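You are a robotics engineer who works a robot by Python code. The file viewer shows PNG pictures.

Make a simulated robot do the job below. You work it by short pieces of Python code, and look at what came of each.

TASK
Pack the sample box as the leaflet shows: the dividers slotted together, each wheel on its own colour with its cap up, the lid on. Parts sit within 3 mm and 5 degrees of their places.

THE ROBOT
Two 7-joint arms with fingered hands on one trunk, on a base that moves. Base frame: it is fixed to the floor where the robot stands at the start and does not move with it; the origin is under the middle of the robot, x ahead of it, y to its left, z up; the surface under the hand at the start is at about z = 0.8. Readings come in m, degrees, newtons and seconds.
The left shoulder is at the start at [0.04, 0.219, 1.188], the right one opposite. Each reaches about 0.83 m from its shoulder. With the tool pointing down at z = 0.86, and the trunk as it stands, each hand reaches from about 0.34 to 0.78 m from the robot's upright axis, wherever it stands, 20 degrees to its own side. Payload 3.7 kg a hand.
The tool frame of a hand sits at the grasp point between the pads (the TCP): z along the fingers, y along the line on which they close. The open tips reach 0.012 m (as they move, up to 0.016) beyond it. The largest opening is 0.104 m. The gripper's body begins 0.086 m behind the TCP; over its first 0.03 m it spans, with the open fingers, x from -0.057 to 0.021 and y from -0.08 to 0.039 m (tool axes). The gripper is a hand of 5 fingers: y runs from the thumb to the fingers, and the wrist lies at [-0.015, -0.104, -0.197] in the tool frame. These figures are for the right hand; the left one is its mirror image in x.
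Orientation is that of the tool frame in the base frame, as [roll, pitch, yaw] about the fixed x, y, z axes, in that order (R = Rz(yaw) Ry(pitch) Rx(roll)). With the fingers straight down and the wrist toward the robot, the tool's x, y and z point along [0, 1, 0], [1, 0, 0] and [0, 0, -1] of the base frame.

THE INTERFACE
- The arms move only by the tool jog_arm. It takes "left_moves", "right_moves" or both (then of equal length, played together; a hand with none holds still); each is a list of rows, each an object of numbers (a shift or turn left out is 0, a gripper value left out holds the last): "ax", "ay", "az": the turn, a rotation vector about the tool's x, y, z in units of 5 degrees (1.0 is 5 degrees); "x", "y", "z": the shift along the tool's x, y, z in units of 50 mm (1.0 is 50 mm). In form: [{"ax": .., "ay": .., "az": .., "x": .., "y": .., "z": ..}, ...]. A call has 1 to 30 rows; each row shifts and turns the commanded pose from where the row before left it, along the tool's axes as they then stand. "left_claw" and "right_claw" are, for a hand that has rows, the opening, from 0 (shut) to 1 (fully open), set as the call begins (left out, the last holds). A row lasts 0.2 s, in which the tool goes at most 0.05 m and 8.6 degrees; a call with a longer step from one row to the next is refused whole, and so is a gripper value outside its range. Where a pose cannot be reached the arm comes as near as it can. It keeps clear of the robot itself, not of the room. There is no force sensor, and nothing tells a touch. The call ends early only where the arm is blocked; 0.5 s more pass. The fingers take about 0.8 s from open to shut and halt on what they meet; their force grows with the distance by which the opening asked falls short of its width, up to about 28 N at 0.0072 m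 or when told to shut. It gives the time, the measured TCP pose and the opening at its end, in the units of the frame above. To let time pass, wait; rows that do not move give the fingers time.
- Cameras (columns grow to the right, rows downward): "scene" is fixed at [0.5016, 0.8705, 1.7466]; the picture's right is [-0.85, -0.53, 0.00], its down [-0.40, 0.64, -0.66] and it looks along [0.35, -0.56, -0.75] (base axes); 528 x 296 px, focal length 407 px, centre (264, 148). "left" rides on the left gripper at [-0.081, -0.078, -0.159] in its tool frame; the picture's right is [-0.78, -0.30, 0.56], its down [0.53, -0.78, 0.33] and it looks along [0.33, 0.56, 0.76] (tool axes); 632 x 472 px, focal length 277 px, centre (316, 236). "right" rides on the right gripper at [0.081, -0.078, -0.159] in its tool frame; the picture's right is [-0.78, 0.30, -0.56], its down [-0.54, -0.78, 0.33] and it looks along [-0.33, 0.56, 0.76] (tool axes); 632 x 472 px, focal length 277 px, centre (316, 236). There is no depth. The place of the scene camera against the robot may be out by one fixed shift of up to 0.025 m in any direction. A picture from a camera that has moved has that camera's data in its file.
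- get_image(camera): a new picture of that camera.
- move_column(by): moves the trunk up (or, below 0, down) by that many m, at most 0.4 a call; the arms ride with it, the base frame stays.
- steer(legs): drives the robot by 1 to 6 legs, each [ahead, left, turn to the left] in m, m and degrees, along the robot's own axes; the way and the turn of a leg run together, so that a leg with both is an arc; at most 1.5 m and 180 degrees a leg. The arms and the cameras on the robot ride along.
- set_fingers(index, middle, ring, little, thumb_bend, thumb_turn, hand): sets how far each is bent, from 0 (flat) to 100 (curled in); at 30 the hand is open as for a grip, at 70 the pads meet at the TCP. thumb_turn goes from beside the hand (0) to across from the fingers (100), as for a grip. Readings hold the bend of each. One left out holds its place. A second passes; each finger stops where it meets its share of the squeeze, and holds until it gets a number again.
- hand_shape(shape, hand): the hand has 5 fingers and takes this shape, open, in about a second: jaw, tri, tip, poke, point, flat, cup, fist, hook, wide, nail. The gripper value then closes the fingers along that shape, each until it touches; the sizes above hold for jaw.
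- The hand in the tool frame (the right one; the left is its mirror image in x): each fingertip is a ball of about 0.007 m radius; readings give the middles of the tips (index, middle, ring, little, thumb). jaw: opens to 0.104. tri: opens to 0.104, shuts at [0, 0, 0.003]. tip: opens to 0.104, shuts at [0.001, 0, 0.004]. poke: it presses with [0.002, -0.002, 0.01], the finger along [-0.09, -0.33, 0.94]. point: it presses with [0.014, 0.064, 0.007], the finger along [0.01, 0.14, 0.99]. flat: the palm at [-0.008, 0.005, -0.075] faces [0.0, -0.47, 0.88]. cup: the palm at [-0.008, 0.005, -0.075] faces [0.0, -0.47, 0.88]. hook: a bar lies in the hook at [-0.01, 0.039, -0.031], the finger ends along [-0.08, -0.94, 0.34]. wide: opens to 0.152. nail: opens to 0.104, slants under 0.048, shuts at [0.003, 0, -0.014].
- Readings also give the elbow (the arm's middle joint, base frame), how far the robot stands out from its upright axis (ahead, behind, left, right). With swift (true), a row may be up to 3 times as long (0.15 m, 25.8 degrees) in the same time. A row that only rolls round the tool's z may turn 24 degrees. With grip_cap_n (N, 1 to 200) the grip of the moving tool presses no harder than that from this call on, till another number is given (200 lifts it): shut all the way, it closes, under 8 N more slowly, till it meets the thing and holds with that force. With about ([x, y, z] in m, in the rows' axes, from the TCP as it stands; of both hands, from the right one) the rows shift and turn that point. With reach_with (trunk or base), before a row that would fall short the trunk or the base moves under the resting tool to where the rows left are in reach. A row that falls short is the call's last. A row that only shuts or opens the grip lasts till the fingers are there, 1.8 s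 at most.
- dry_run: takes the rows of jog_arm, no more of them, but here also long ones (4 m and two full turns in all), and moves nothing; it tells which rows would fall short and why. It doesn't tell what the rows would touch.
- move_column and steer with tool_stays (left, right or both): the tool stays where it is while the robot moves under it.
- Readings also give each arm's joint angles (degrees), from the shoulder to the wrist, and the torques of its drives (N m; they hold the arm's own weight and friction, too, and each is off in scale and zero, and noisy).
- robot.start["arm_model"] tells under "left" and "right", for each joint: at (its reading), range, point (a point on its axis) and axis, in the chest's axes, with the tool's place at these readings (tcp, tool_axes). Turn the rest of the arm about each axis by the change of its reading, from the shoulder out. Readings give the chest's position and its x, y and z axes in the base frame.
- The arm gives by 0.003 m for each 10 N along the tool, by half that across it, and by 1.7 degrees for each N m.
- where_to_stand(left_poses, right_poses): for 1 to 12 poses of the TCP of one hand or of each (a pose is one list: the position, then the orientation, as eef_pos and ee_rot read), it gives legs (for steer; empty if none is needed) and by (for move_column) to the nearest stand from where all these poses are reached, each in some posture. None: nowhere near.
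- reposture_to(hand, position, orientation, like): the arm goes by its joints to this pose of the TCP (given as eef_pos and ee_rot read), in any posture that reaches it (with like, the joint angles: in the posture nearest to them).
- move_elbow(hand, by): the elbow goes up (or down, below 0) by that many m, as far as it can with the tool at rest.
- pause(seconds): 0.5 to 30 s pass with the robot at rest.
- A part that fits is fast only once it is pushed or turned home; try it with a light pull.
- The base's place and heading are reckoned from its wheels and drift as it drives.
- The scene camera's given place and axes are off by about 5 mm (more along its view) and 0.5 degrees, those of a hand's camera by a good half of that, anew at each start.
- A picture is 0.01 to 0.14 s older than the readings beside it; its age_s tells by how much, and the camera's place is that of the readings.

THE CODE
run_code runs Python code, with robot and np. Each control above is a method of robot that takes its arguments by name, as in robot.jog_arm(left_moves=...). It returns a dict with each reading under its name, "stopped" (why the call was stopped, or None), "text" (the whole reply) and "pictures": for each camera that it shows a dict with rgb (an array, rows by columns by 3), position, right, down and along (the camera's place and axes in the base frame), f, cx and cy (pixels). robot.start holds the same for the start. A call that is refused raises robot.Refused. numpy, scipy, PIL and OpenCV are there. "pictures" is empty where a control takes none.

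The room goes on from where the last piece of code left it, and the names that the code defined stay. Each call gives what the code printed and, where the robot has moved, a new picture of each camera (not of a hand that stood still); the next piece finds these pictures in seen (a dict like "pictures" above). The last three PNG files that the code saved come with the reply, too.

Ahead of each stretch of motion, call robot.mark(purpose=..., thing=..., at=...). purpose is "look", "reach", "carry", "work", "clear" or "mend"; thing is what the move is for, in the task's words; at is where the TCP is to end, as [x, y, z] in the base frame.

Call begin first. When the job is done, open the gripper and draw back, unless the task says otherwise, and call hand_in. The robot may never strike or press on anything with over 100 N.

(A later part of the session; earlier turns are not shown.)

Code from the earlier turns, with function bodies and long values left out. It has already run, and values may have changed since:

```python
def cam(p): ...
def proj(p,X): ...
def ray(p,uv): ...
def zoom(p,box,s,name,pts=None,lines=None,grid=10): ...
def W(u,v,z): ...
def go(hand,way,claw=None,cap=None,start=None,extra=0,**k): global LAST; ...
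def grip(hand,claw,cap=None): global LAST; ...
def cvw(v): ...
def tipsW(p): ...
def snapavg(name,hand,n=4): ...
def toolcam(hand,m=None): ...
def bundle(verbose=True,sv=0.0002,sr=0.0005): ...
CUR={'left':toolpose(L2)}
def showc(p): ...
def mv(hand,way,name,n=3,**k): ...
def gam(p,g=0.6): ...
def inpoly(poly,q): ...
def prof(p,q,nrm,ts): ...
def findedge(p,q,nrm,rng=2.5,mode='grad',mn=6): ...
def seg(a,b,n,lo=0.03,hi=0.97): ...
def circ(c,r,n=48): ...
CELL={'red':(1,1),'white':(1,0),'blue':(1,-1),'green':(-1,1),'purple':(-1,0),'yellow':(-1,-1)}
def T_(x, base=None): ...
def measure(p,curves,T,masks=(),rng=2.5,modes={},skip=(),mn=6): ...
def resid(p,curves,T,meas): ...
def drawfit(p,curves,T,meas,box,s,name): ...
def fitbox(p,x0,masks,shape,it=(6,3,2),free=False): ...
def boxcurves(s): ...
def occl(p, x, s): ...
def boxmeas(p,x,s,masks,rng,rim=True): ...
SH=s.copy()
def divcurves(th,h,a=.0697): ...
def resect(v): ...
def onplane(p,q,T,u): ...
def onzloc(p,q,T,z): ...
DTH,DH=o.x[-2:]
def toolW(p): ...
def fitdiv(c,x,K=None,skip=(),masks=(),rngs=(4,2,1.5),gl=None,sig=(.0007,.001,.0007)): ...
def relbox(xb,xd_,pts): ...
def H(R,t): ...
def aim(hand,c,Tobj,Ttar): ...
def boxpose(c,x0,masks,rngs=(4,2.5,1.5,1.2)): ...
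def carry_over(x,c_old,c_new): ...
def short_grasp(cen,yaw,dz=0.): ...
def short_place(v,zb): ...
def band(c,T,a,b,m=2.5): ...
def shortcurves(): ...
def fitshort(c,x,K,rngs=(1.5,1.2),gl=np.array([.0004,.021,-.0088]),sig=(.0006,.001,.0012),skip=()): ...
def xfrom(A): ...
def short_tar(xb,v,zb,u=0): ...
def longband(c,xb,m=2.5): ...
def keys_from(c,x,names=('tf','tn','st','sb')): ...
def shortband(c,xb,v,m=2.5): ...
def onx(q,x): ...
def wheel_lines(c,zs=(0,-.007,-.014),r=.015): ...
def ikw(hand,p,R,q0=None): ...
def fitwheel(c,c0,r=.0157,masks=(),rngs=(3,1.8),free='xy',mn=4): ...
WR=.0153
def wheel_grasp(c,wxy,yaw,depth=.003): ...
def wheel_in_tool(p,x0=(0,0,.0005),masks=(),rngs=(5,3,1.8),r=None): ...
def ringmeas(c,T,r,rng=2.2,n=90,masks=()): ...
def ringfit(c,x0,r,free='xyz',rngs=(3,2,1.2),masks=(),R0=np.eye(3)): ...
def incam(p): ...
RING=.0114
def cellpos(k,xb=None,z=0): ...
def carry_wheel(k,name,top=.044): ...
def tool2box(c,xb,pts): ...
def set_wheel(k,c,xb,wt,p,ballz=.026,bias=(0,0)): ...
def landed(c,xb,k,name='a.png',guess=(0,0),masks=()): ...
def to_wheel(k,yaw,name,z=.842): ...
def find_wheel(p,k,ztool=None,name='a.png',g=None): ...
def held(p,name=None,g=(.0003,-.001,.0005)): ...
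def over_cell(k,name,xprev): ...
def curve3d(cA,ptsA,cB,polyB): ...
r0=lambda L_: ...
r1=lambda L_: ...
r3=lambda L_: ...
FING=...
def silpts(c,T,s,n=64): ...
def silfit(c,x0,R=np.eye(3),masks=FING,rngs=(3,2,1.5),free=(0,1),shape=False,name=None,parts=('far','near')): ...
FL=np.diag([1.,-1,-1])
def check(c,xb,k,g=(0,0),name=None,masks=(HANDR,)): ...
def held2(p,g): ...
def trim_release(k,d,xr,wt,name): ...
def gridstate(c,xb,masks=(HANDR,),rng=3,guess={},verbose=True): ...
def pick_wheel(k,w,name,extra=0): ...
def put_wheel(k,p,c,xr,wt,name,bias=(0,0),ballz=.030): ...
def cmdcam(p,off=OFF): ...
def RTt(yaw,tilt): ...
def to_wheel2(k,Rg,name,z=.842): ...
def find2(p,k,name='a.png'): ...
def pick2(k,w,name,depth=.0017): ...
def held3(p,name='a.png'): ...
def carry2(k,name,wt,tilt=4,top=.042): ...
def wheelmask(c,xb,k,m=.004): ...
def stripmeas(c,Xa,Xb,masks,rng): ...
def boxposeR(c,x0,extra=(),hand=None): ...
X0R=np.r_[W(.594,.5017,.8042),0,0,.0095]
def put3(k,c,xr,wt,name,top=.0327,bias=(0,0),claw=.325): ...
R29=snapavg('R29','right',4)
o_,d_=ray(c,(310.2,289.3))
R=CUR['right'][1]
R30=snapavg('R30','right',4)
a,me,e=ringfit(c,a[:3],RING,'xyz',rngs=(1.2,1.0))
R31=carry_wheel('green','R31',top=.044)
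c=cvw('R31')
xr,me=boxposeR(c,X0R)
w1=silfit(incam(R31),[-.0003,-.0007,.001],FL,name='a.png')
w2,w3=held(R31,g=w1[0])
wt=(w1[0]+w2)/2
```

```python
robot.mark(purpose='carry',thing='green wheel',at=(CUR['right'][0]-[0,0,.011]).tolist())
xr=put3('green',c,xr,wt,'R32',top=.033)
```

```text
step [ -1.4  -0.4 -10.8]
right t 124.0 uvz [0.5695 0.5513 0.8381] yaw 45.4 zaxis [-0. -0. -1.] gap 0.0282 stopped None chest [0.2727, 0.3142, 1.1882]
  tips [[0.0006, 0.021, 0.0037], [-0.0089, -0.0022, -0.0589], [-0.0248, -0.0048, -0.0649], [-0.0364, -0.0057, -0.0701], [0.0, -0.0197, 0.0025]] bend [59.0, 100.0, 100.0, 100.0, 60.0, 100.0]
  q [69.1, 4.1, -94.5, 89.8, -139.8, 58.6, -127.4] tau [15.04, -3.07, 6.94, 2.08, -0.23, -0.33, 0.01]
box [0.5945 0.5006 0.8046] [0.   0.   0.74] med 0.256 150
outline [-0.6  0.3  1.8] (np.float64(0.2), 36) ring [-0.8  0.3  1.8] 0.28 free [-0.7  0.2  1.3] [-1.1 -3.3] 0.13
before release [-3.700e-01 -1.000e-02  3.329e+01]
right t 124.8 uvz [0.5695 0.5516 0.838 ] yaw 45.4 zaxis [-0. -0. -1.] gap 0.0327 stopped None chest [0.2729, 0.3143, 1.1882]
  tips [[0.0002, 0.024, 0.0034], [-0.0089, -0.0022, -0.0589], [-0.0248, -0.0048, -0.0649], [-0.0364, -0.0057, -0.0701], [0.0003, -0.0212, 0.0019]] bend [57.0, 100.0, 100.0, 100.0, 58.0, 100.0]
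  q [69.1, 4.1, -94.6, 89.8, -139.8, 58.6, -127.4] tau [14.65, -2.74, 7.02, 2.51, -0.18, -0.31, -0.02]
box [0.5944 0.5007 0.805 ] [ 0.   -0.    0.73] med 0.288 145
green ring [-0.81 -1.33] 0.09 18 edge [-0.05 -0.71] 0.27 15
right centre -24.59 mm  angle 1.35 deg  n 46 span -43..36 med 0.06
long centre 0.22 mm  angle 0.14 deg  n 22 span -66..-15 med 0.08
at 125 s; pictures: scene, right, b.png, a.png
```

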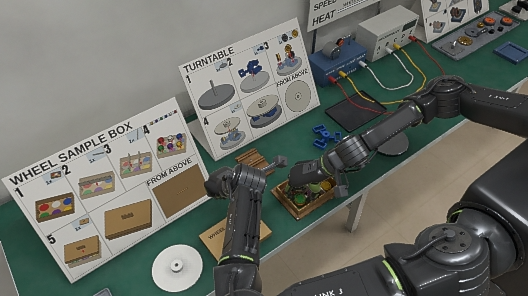

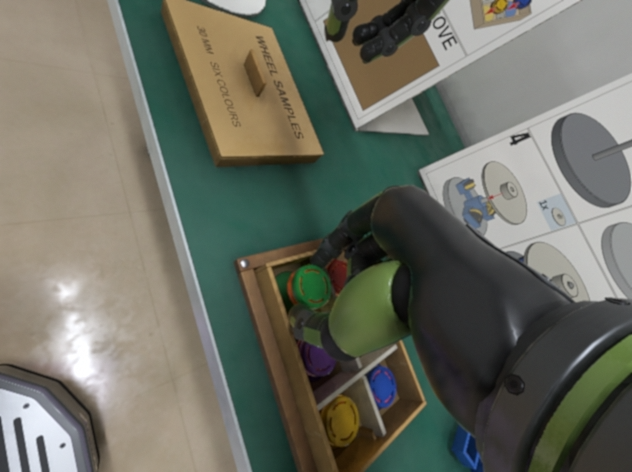

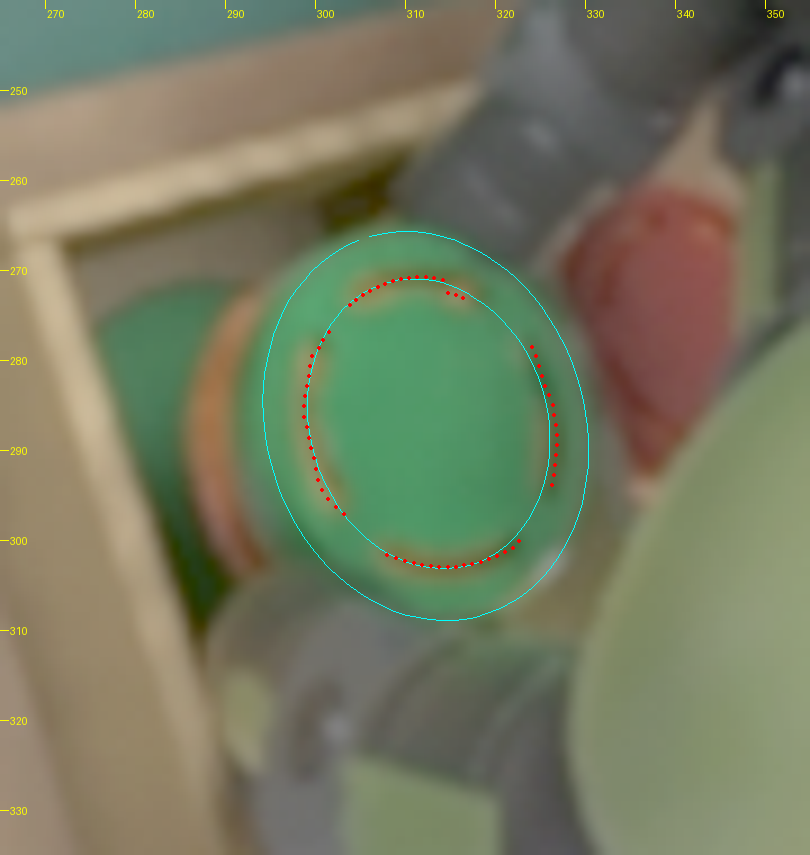

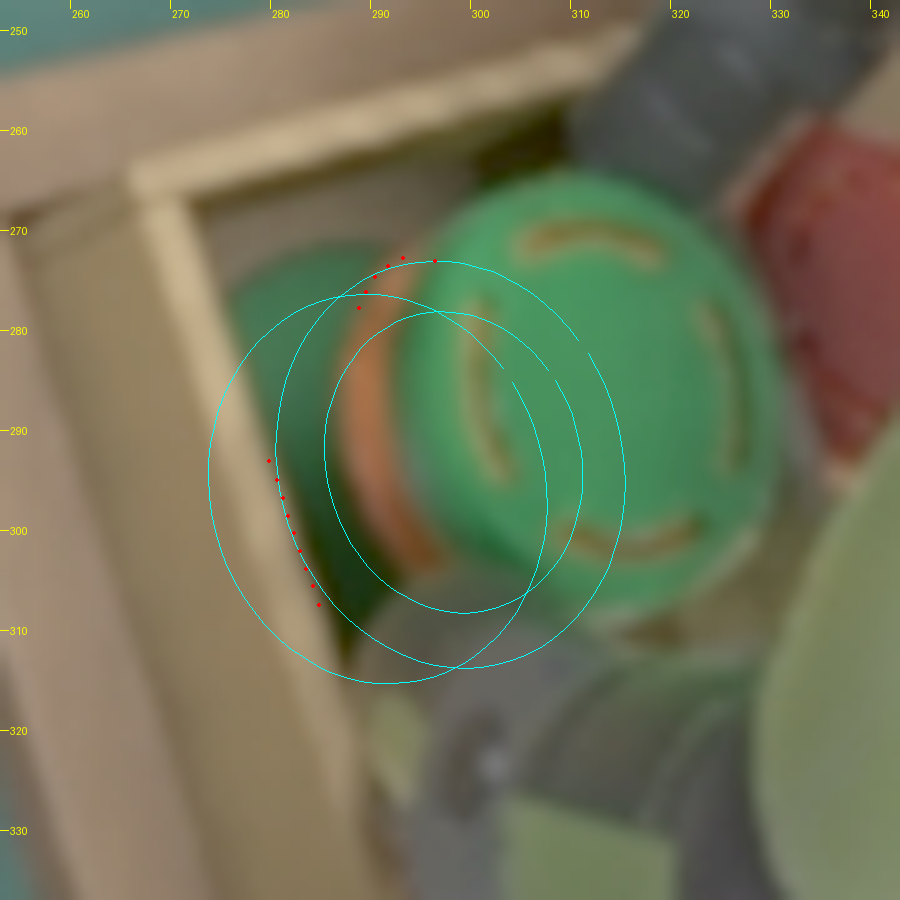

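```python
p=snapavg('R32b','right',6)
from PIL import Image
ims=[]
for n in('R32a','R32b'):
    zoom(gam(cvw(n),.7),(260,225,370,355),6,'t.png'); ims.append(np.array(Image.open('t.png').convert('RGB')))
Image.fromarray(np.hstack(ims)).save('a.png')
held3(p,'b.png')
```

```text
outline [-1.4  1.   1.8] (np.float64(0.33), 38) ring [-1.4  1.5  1.8] 0.23 free [-1.1  1.2  1.1] [ 1.3 -3.2] 0.09
at 125 s; pictures: t.png, a.png, b.png
```

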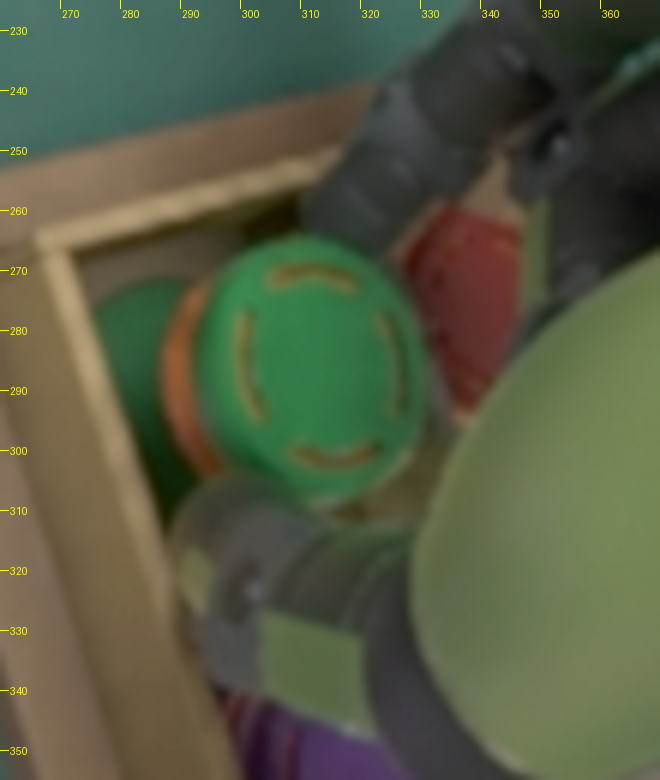

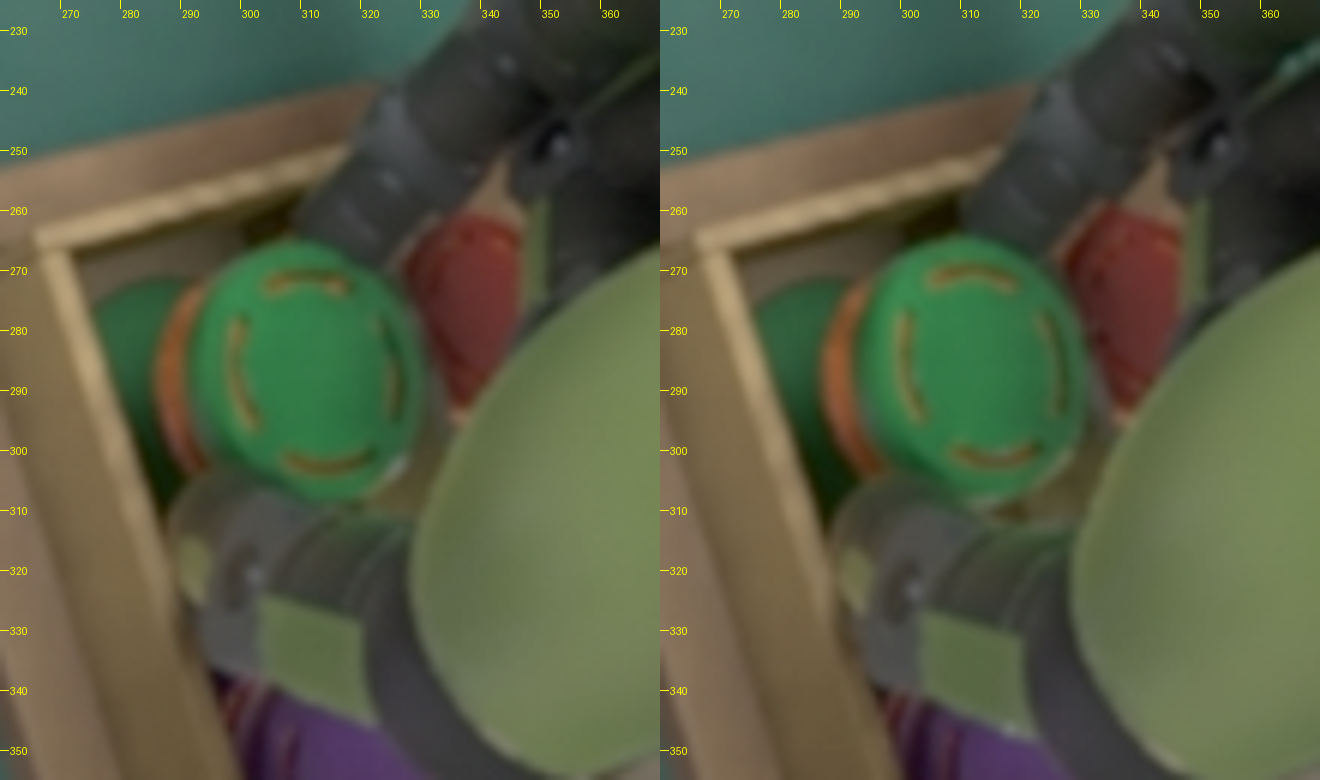

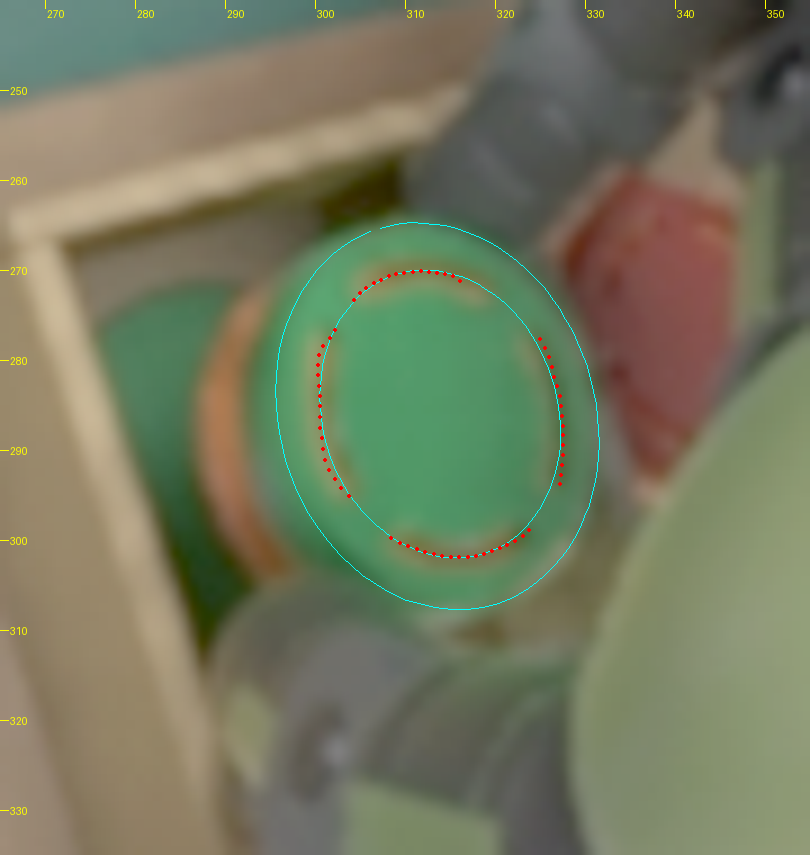

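```python
p0=CUR['right'][0]
robot.mark(purpose='clear',thing='green wheel',at=(p0+[0,0,.002]).tolist())
p=mv('right',[(p0+[0,0,.002],None)],'R33',n=5,vmax=.002)
c=cvw('R33'); xr,_=boxposeR(c,xr); check(c,xr,'green',name='a.png',masks=[FING[1]]); gridstate(c,xr,rng=4,guess=dict(left=(.0236,-.08),right=(-.0247,.025)))
```

```text
right t 125.7 uvz [0.5683 0.5511 0.8401] yaw 45.4 zaxis [-0. -0. -1.] gap 0.0304 stopped None chest [0.2729, 0.3142, 1.1882]
  tips [[0.0002, 0.0216, 0.0041], [-0.0089, -0.0022, -0.0589], [-0.0248, -0.0048, -0.0649], [-0.0364, -0.0057, -0.0701], [-0.0008, -0.0224, 0.0023]] bend [58.0, 100.0, 100.0, 100.0, 58.0, 100.0]
  q [69.3, 4.1, -94.5, 89.9, -139.6, 58.8, -127.3] tau [15.3, -3.46, 7.22, 2.25, -0.13, -0.41, 0.0]
  cmd [0.5701 0.5511 0.8395] cam-cmd [-0.8 -0.9  0.2] read-cmd [-1.8  0.   0.6] rot cam-cmd [ 0.05 -0.06  0.12]
box [0.5924 0.5015 0.8066] [-0.   -0.01  0.6 ] med 0.352 128
green ring [-0.06  0.1 ] 0.11 43 edge [ 0.54 -0.2 ] 0.23 46
right centre -24.30 mm  angle 0.15 deg  n 49 span -43..41 med 0.05
long centre 1.56 mm  angle 0.20 deg  n 22 span -66..-12 med 0.08
at 126 s; pictures: scene, a.png
```

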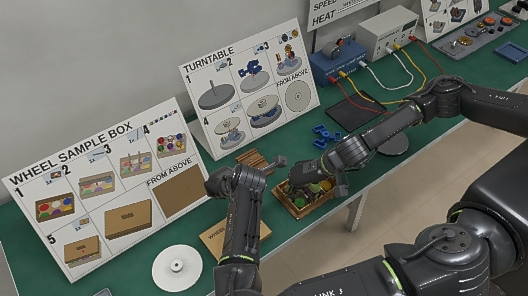

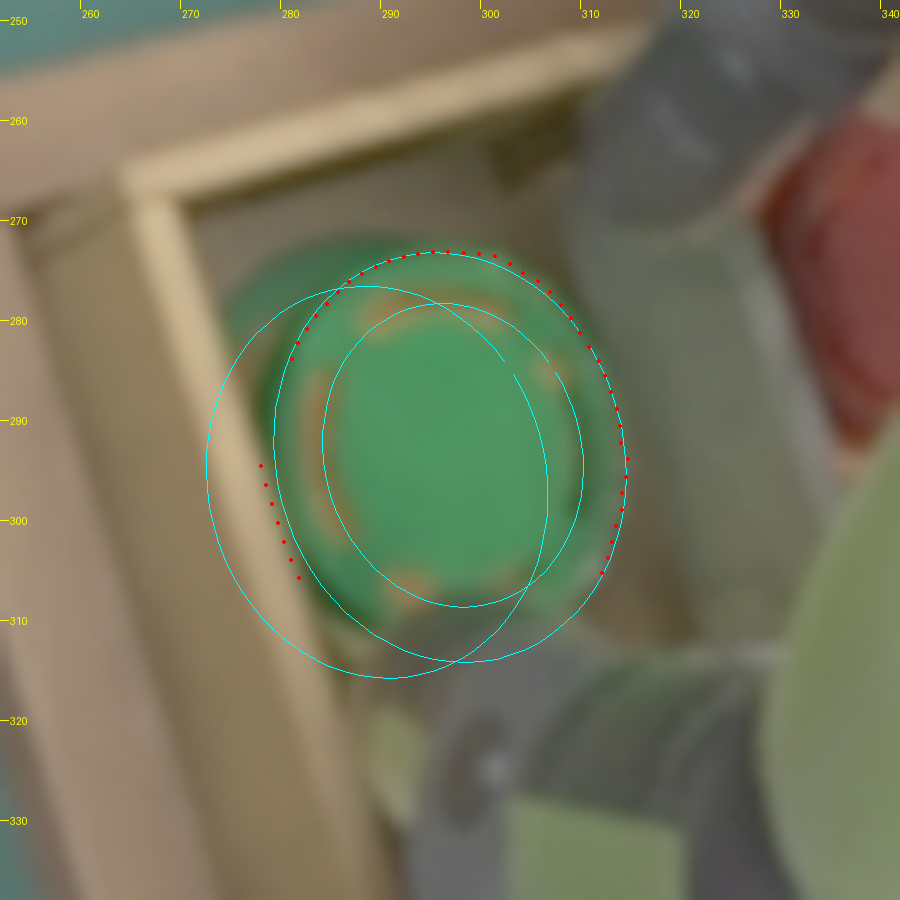

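```python
p0=CUR['right'][0]
robot.mark(purpose='clear',thing='green wheel',at=(p0+[0,0,.03]).tolist())
grip('right',.15)
p=mv('right',[(p0+[0,0,.03],None)],'R34',n=5,vmax=.012)
c=cvw('R34'); xr,_=boxposeR(c,np.r_[W(.5944,.5007,.805),xr[3:]]); 
for k in CELL: 
    try: check(c,xr,k)
    except Exception as e: print(k,'-',e)
gridstate(c,xr,rng=4,guess=dict(left=(.0236,-.06),right=(-.0247,.015)))
zoom(gam(c,.8),(200,200,460,470),3.5,'a.png')
snapavg('L22','left',5); zoom(gam(cvw('L22'),.9),(0,0,632,472),1.5,'b.png')
```

```text
right t 127.1 uvz [0.5679 0.5513 0.8402] yaw 45.4 zaxis [-0.0012  0.0012 -1.    ] gap 0.0153 stopped None chest [0.2726, 0.3143, 1.1882]
  tips [[0.0014, 0.0074, 0.0012], [-0.0091, -0.0033, -0.0496], [-0.0251, -0.0075, -0.0586], [-0.0357, -0.008, -0.0642], [0.0009, -0.0105, 0.0021]] bend [71.0, 95.0, 97.0, 98.0, 65.0, 100.0]
  q [69.3, 4.1, -94.5, 89.9, -139.6, 58.8, -127.3] tau [15.59, -2.6, 7.58, 1.93, -0.46, -0.39, -0.02]
right t 128.4 uvz [0.5692 0.5498 0.8702] yaw 45.4 zaxis [-0. -0. -1.] gap 0.0161 stopped None chest [0.2726, 0.3142, 1.1882]
  tips [[0.0012, 0.0142, 0.0045], [-0.0082, -0.0043, -0.0466], [-0.0249, -0.0073, -0.0559], [-0.036, -0.0074, -0.0618], [0.0001, -0.0157, 0.0039]] bend [64.0, 93.0, 95.0, 96.0, 64.0, 100.0]
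  q [72.3, 4.5, -92.8, 92.5, -136.6, 61.5, -127.4] tau [15.72, -2.8, 7.72, 1.62, -0.41, -0.35, -0.03]
  cmd [0.5701 0.5511 0.8695] cam-cmd [-1.3 -2.3 -0.2] read-cmd [-0.9 -1.3  0.7] rot cam-cmd [0.03 0.06 0.04]
box [0.5942 0.5014 0.8039] [0.   0.   0.62] med 0.225 197
numpy/_core/fromnumeric.py:3860: RuntimeWarning: Mean of empty slice.
  return _methods._mean(a, axis=axis, dtype=dtype,
numpy/_core/_methods.py:144: RuntimeWarning: invalid value encountered in scalar divide
  ret = ret.dtype.type(ret / rcount)
red - need at least one array to concatenate
white - need at least one array to concatenate
blue ring [-2.03  1.17] 0.26 49 edge [-0.51  0.86] 0.33 59
green ring [-0.84  0.03] 0.13 43 edge [-1.41 -0.99] 0.33 25
purple ring [0.33 0.63] 0.11 31 edge [1.89 0.22] 0.33 34
yellow ring [0.43 0.17] 0.11 67 edge [0.05 0.59] 0.2 60
left centre 24.47 mm  angle -3.56 deg  n 6 span -43..-34 med 0.03
right centre -24.66 mm  angle 1.38 deg  n 38 span -43..22 med 0.08
long centre 0.20 mm  angle 0.16 deg  n 20 span -66..-19 med 0.08
Traceback (most recent call last):
  File "code97", line 10, in <module>
    zoom(gam(c,.8),(200,200,460,470),3.5,'a.png')
    ~~~~^^^^^^^^^^^^^^^^^^^^^^^^^^^^^^^^^^^^^^^^^
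  File "code2", line 24, in zoom
    im=Image.fromarray(p['rgb']).crop(box); im=im.resize((im.width*s,im.height*s),Image.BICUBIC)
                                               ~~~~~~~~~^^^^^^^^^^^^^^^^^^^^^^^^^^^^^^^^^^^^^^^^
TypeError: 'float' object cannot be interpreted as an integer
at 128 s; pictures: scene, right
```

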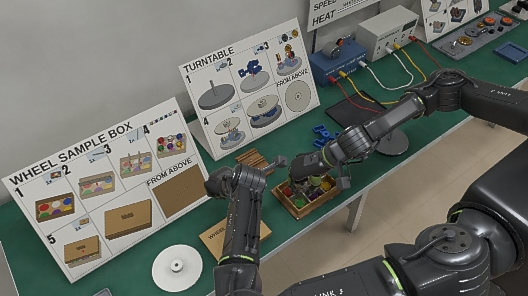

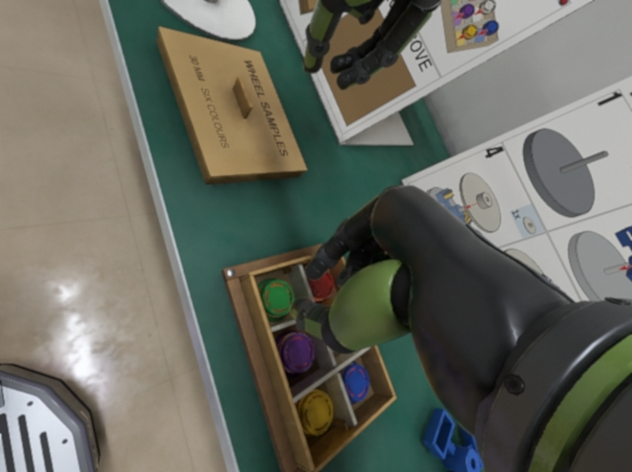

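```python
zoom(gam(c,.8),(220,240,420,470),4,'a.png')
snapavg('L22','left',6); zoom(gam(cvw('L22'),.9),(0,0,632,472),2,'b.png')
```

```text
at 128 s; pictures: a.png, b.png
```

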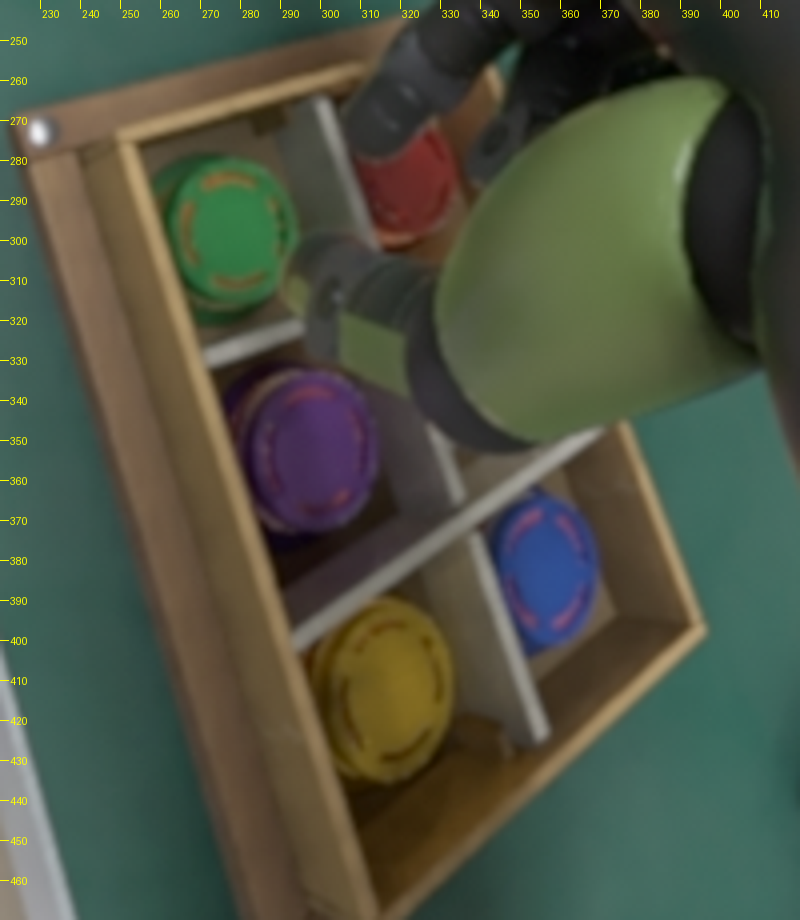

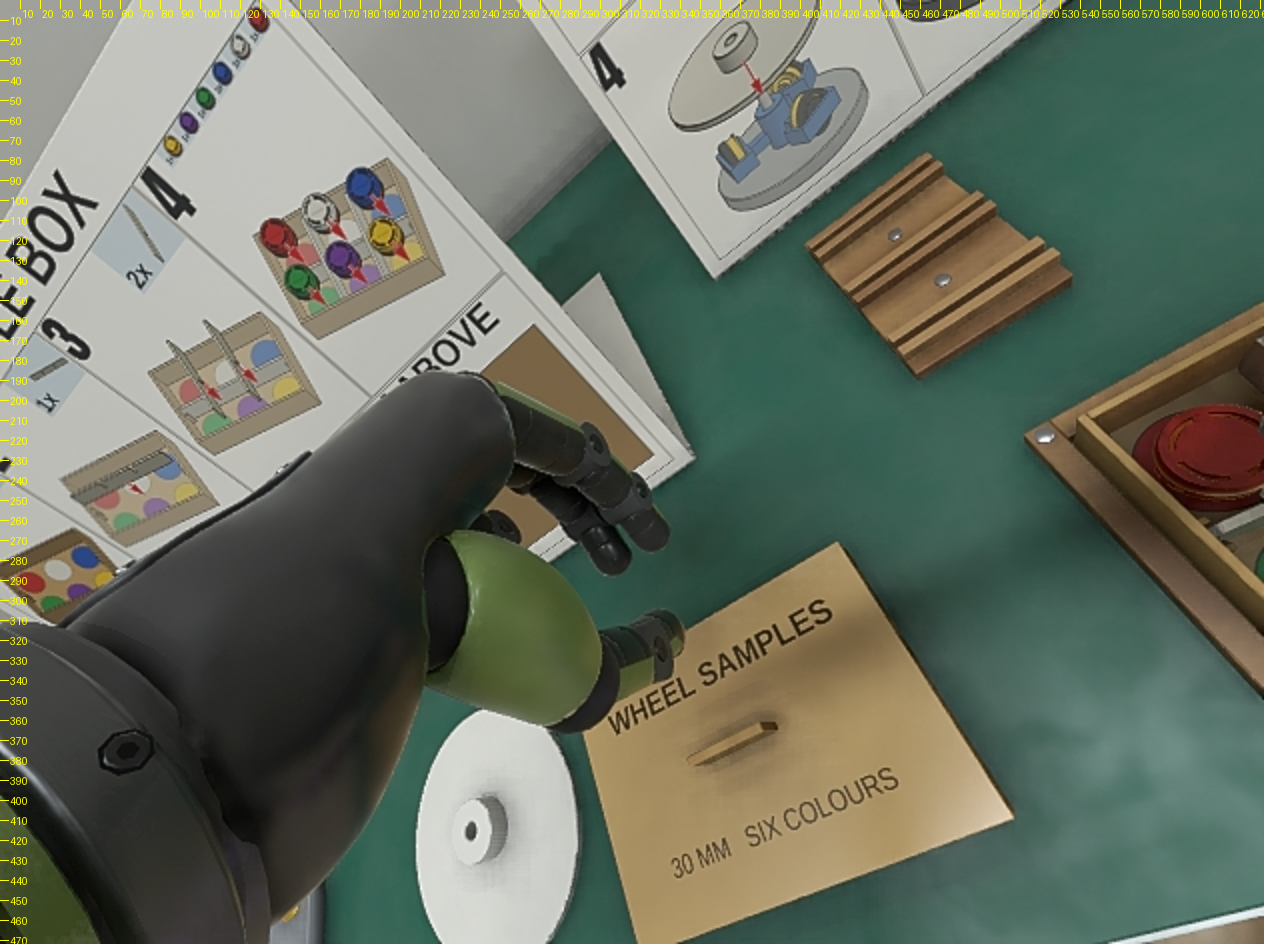

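```python
Rb,tb=T_(xr)
robot.mark(purpose='mend',thing='left short divider',at=(Rb@[-.028,.0325,.026]+tb).tolist())
r=robot.hand_shape(shape='poke',hand='right')
print(r['text'][:1500])
```

```text
time: 130.0
left_eef_pos: [0.8597, 0.4429, 0.9013]
left_ee_rot: [179.8, 0.1, 69.2]
left_finger_gap: 0.0207
left_shape: tri
left_bend: [63.0, 63.0, 95.0, 96.0, 62.0, 100.0]
left_fingertips: [[-0.009, 0.0162, 0.0038], [0.0096, 0.0161, 0.0041], [0.0249, -0.0066, -0.0547], [0.0367, -0.0081, -0.0625], [-0.0003, -0.0175, 0.0025]]
left_joint angles: [65.0, 69.0, -76.1, 108.4, 51.6, -56.0, 48.3]
left_joint torques: [12.97, 2.99, 5.65, 0.64, -0.52, 0.55, 0.0]
left_elbow: [0.598, 0.7362, 1.1365]
right_eef_pos: [0.7299, 0.3054, 0.8707]
right_ee_rot: [-180.0, 0.0, 114.1]
right_finger_gap: 0.0002
right_shape: poke
right_bend: [61.0, 92.0, 92.0, 93.0, 0.0, 9.0]
right_fingertips: [[-0.0001, 0.0118, 0.0061], [-0.0084, -0.0022, -0.046], [-0.025, -0.0072, -0.049], [-0.0382, -0.0091, -0.0575], [0.0354, 0.0394, -0.0304]]
right_joint angles: [72.4, 4.5, -92.8, 92.5, -136.5, 61.6, -127.4]
right_joint torques: [15.68, -2.39, 7.78, 1.55, -0.48, -0.45, -0.05]
right_elbow: [0.5107, -0.0189, 1.0917]
trunk travel left (down, up): [-0.425, 0.046]
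robot x, y, heading: [0.2698, 0.3146, -20.3]
stands out: [0.563, 0.325, 0.58, 0.281]
chest position: [0.2726, 0.3142, 1.1882]
chest axes: [[0.9369, -0.3495, -0.0023], [0.3495, 0.9369, -0.002], [0.0028, 0.0011, 1.0]]
at 130 s; pictures: scene, right
```

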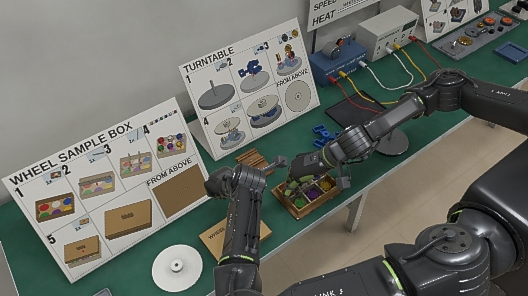

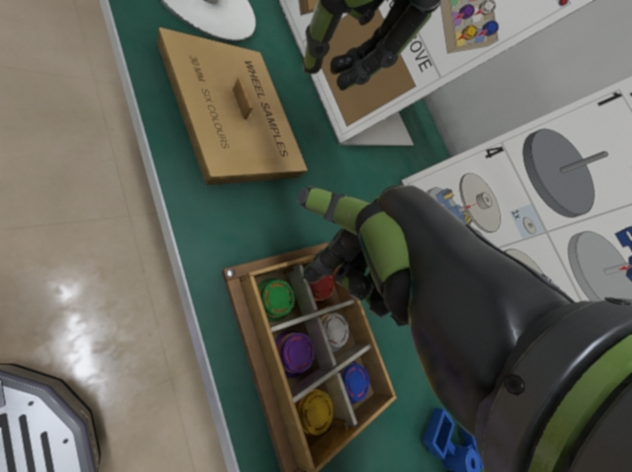

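```python
LAST=r
p=snapavg('R35','right',8); c=cvw('R35')
HANDP=np.array([(296,185),(330,185),(380,195),(400,180),(632,180),(632,472),(470,472),(440,360),(405,330),(365,316),(352,298),(330,283),(303,285),(300,262),(330,235),(296,210)],float)
xr,_=boxposeR(c,xr,hand=HANDP)
for k in CELL: 
    try: check(c,xr,k,masks=[HANDP])
    except Exception as e: print(k,'-',e)
gs=gridstate(c,xr,masks=[HANDP],rng=4,guess=dict(left=(.0236,-.08),right=(-.0247,.025)))
t,R=toolW(c); tip=np.array(r['right_fingertips'][0]); X=t+R@tip
q=proj(c,X); rad=277*.007/np.linalg.norm(X-cam(c)[0]); ang=np.linspace(0,2*np.pi,30)
print(q,rad,tool2box(c,xr,[tip]))
zoom(gam(c,.8),(240,220,400,380),6,'a.png',pts=np.c_[q[0]+rad*np.cos(ang),q[1]+rad*np.sin(ang)])
```

```text
box [0.5945 0.5012 0.8038] [0.   0.   0.61] med 0.268 214
red ring [-1.23 -2.03] 0.11 25 edge [ 0.04 -1.34] 0.28 22
white ring [-1.77  0.36] 0.2 45 edge [-3.42  2.02] 0.16 68
blue ring [-1.95  1.3 ] 0.28 48 edge [-0.39  0.84] 0.33 59
green ring [-0.74  0.1 ] 0.26 68 edge [-0.79 -0.01] 0.31 64
purple ring [0.69 0.45] 0.21 54 edge [1.39 0.28] 0.29 58
yellow ring [0.46 0.19] 0.11 63 edge [0.2  0.71] 0.21 54
left centre 23.80 mm  angle -4.57 deg  n 50 span -43..43 med 0.06
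right centre -24.61 mm  angle 1.41 deg  n 50 span -43..43 med 0.07
long centre 0.14 mm  angle 0.10 deg  n 47 span -66..48 med 0.09
[313.93258354 273.82303814] 9.332449131277059 [[-0.01671226  0.05594842  0.059843  ]]
at 130 s; pictures: a.png
```

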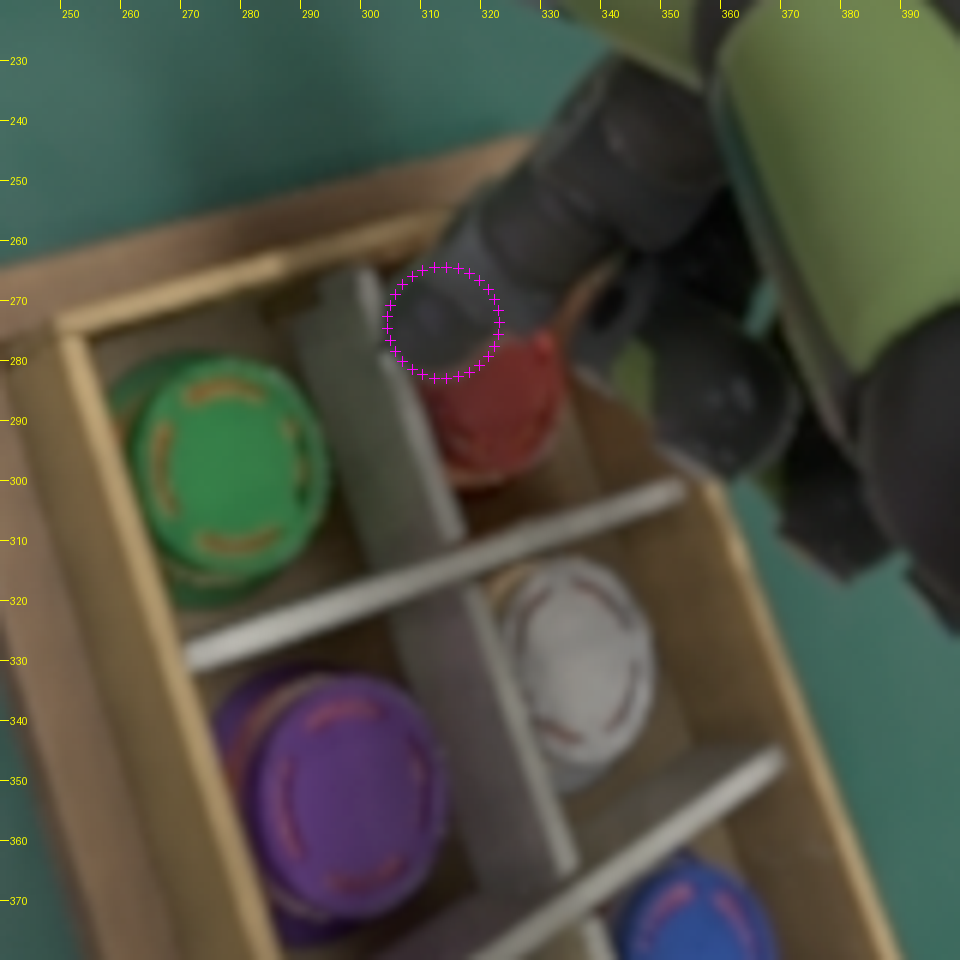

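```python
Rb,tb=T_(xr); b=tool2box(c,xr,[tip])[0]; p0=CUR['right'][0]
d=np.array([-.028,.0385,.0228])-b
p=mv('right',[(p0+Rb@(d*[1,1,.6]),None),(p0+Rb@d,None)],'R36',n=5,vmax=.012,blend=.008)
c=cvw('R36'); xr,_=boxposeR(c,xr,hand=HANDP); tip=np.array(LAST['right_fingertips'][0]); print(tool2box(c,xr,[tip])*1000)
gs=gridstate(c,xr,masks=[HANDP],rng=4,guess=dict(left=(.0238,-.08),right=(-.0247,.025)))
t,R=toolW(c); X=t+R@tip; q=proj(c,X); rad=277*.007/np.linalg.norm(X-cam(c)[0])
zoom(gam(c,.8),(240,200,400,360),6,'a.png',pts=np.c_[q[0]+rad*np.cos(ang),q[1]+rad*np.sin(ang)])
```

```text
right t 131.7 uvz [0.5574 0.5332 0.836 ] yaw 45.4 zaxis [-0.0013  0.0037 -1.    ] gap 0.0002 stopped None chest [0.2722, 0.315, 1.1888]
  tips [[0.0034, -0.0103, -0.0015], [-0.0087, -0.0032, -0.0467], [-0.0251, -0.0068, -0.0559], [-0.0369, -0.0088, -0.0617], [0.0158, 0.0065, -0.0398]] bend [74.0, 93.0, 95.0, 96.0, 100.0, 86.0]
  q [68.8, 7.2, -95.5, 94.6, -141.5, 59.3, -125.2] tau [13.39, -3.0, 5.97, 1.66, 0.03, -0.23, -0.08]
  cmd [0.559  0.5335 0.8325] cam-cmd [-0.3 -0.5  2.7] read-cmd [-1.6 -0.3  3.5] rot cam-cmd [ 0.18 -0.05  0.04]
box [0.5953 0.5025 0.8031] [0.   0.01 0.55] med 0.191 151
[[-46.03022671  26.07305883  33.60010196]]
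right centre -24.69 mm  angle 1.50 deg  n 26 span -43..1 med 0.08
long centre 0.52 mm  angle 0.08 deg  n 19 span -66..66 med 0.08
at 132 s; pictures: scene, right, a.png
```

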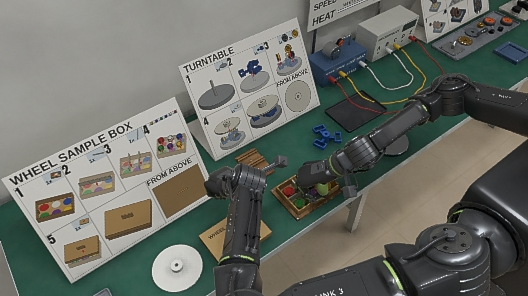

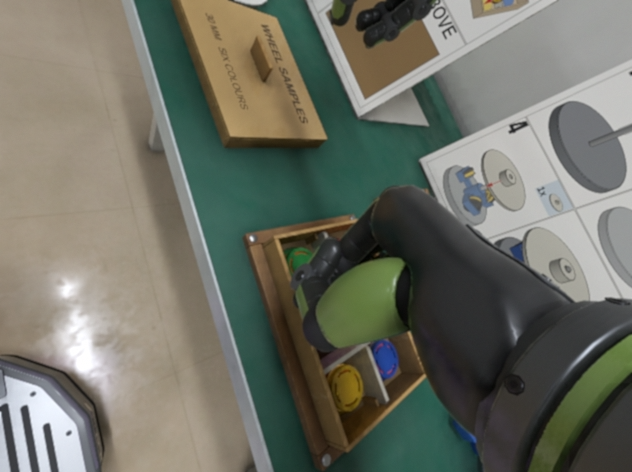

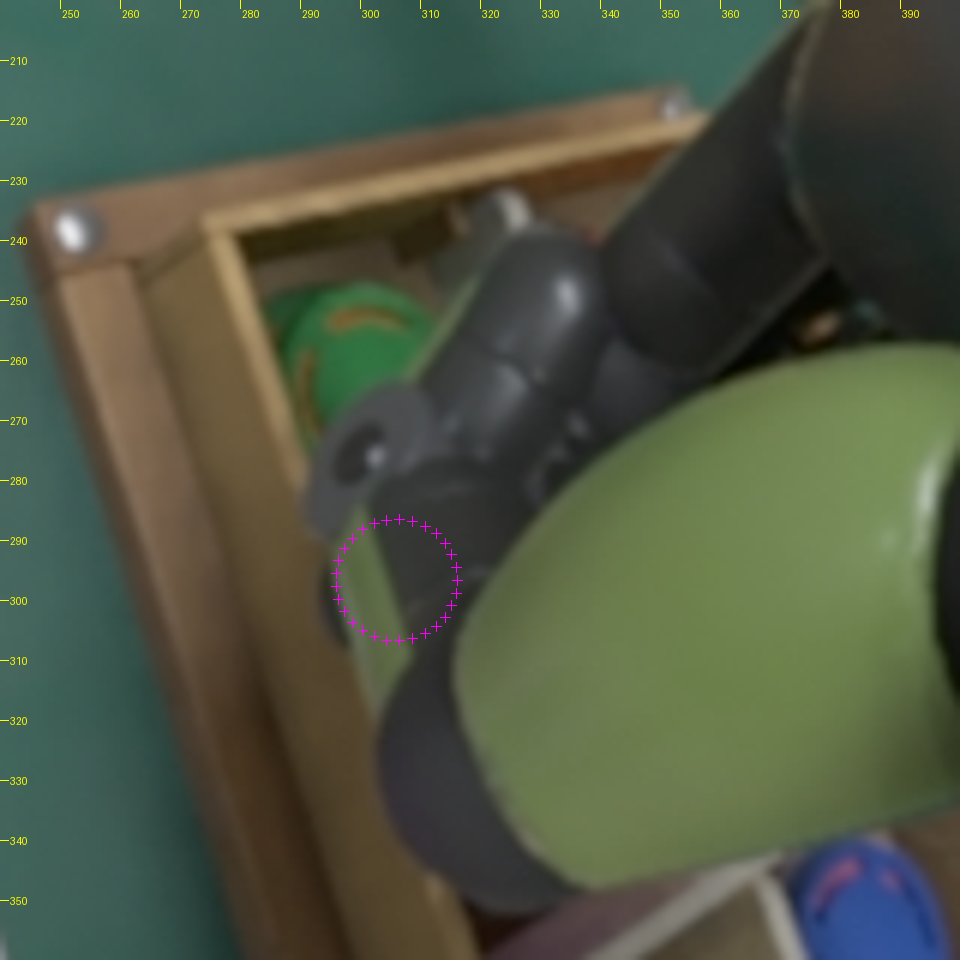

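```python
p0=CUR['right'][0]
robot.mark(purpose='mend',thing='left short divider',at=(p0+Rb@[.004,.006,.018]).tolist())
p=mv('right',[(p0+[0,0,.011],None),(p0+Rb@[.004,.006,.018],None)],'R37',n=5,vmax=.005,blend=.004,extra=3)
c=cvw('R37'); xr,_=boxposeR(c,xr); tip=np.array(LAST['right_fingertips'][0]); print(tool2box(c,xr,[tip])*1000)
gs=gridstate(c,xr,rng=4,guess=dict(left=(.0238,-.08),right=(-.0247,.025)))
t,R=toolW(c); X=t+R@tip; q=proj(c,X); rad=277*.007/np.linalg.norm(X-cam(c)[0])
zoom(gam(c,.8),(240,220,400,380),6,'a.png',pts=np.c_[q[0]+rad*np.cos(ang),q[1]+rad*np.sin(ang)])
```

```text
right t 133.9 uvz [0.5626 0.5392 0.8515] yaw 45.4 zaxis [-0.0012  0.0012 -1.    ] gap 0.0002 stopped None chest [0.274, 0.3142, 1.1879]
  tips [[0.0034, -0.0103, -0.0015], [-0.0087, -0.0032, -0.0467], [-0.0251, -0.0068, -0.0559], [-0.0369, -0.0088, -0.0617], [0.0162, 0.0067, -0.0389]] bend [74.0, 93.0, 95.0, 96.0, 100.0, 86.0]
  q [70.6, 6.3, -94.5, 94.3, -139.3, 60.4, -125.8] tau [15.24, -2.29, 7.56, 1.89, -0.48, -0.37, -0.01]
  cmd [0.5629 0.5396 0.8505] cam-cmd [-1.5 -1.6 -0.5] read-cmd [-0.4 -0.4  1. ] rot cam-cmd [0.04 0.1  0.07]
box [0.5954 0.5023 0.8032] [0.   0.   0.35] med 0.219 166
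[[-43.34770261  31.03731528  48.29082992]]
right centre -24.56 mm  angle 1.49 deg  n 17 span -43..-15 med 0.07
long centre 0.26 mm  angle 0.28 deg  n 18 span -66..66 med 0.10
at 134 s; pictures: scene, right, a.png
```

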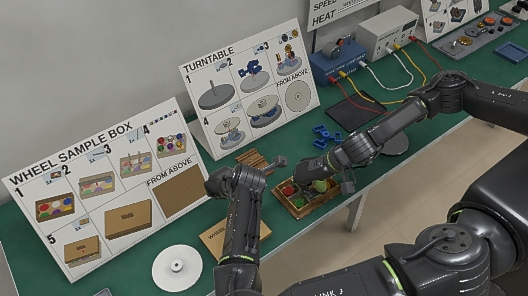

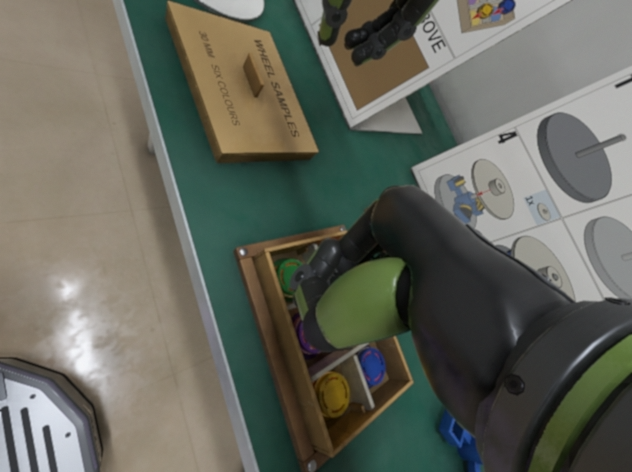

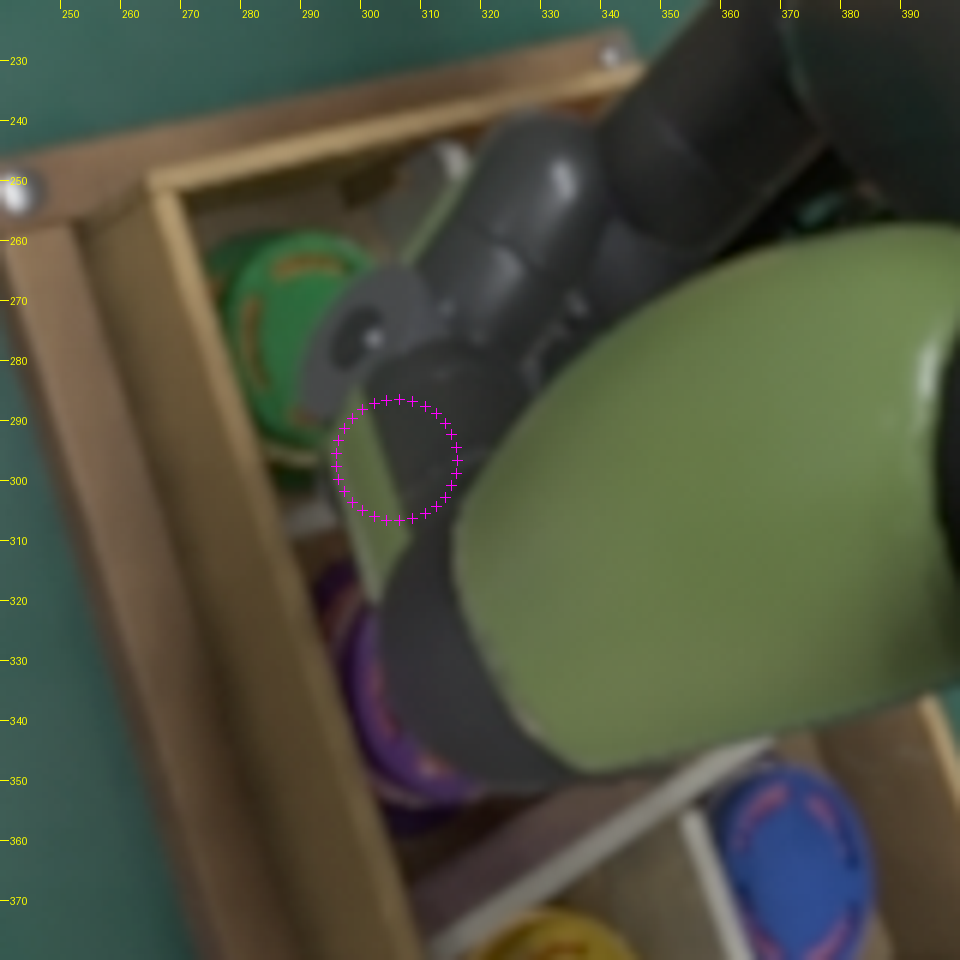

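```python
def nearend(c,xb,a=.0238,b=-.08,us=np.arange(-.0435,-.025,.001),name='a.png'):
    Tb=T_(xb); R,t=Tb; out=[]; qq=[]
    for u in us:
        vs=a+b*u+np.arange(-.007,.00701,.0001); q=proj(c,np.c_[np.full(len(vs),u),vs,np.full(len(vs),DH)]@R.T+t)
        from scipy.ndimage import map_coordinates
        pr=np.min([map_coordinates(c['rgb'][...,k].astype(float),[q[:,1]-.5+PO,q[:,0]-.5+PO],order=3) for k in range(3)],0); g=np.gradient(pr); k=15; cc=np.arange(20,121); sc=np.minimum(g[cc-k],-g[cc+k])+.5*(g[cc-k]-g[cc+k]); j=sc.argmax()
        out.append((u*1000,vs[cc[j]]*1000,np.degrees(np.arctan((vs[cc[j]]-a)/u)),sc[j])); qq.append(q[cc[j]])
    print(np.round(out,2)); qq=np.array(qq); m=qq.mean(0).astype(int); zoom(gam(c,.8),(m[0]-35,m[1]-35,m[0]+35,m[1]+35),10,name,pts=qq[::3]); return np.array(out)
PO=.5
nearend(cvw('R35'),boxposeR(cvw('R35'),xr,hand=HANDP)[0],us=np.arange(-.0435,-.025,.003),name='b.png')
nearend(c,xr,us=np.arange(-.0455,-.036,.001));
```

```text
box [0.5945 0.5012 0.8038] [0.   0.   0.61] med 0.268 214
[[-43.5   27.78  -5.23  12.44]
 [-40.5   27.54  -5.28  12.68]
 [-37.5   27.2   -5.18  12.76]
 [-34.5   26.96  -5.23  12.16]
 [-31.5   26.82  -5.48  11.3 ]
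 [-28.5   26.58  -5.57  11.1 ]
 [-25.5   26.34  -5.69  10.84]]
[[-45.5   27.64  -4.82   0.65]
 [-44.5   27.56  -4.83   2.27]
 [-43.5   27.68  -5.1    2.99]
 [-42.5   27.7   -5.24   3.84]
 [-41.5   27.72  -5.4    4.07]
 [-40.5   27.74  -5.56   4.6 ]
 [-39.5   27.56  -5.44   4.33]
 [-38.5   27.18  -5.02   3.13]
 [-37.5   26.8   -4.57   1.48]
 [-36.5   29.72  -9.21   0.34]]
at 134 s; pictures: b.png, a.png
```

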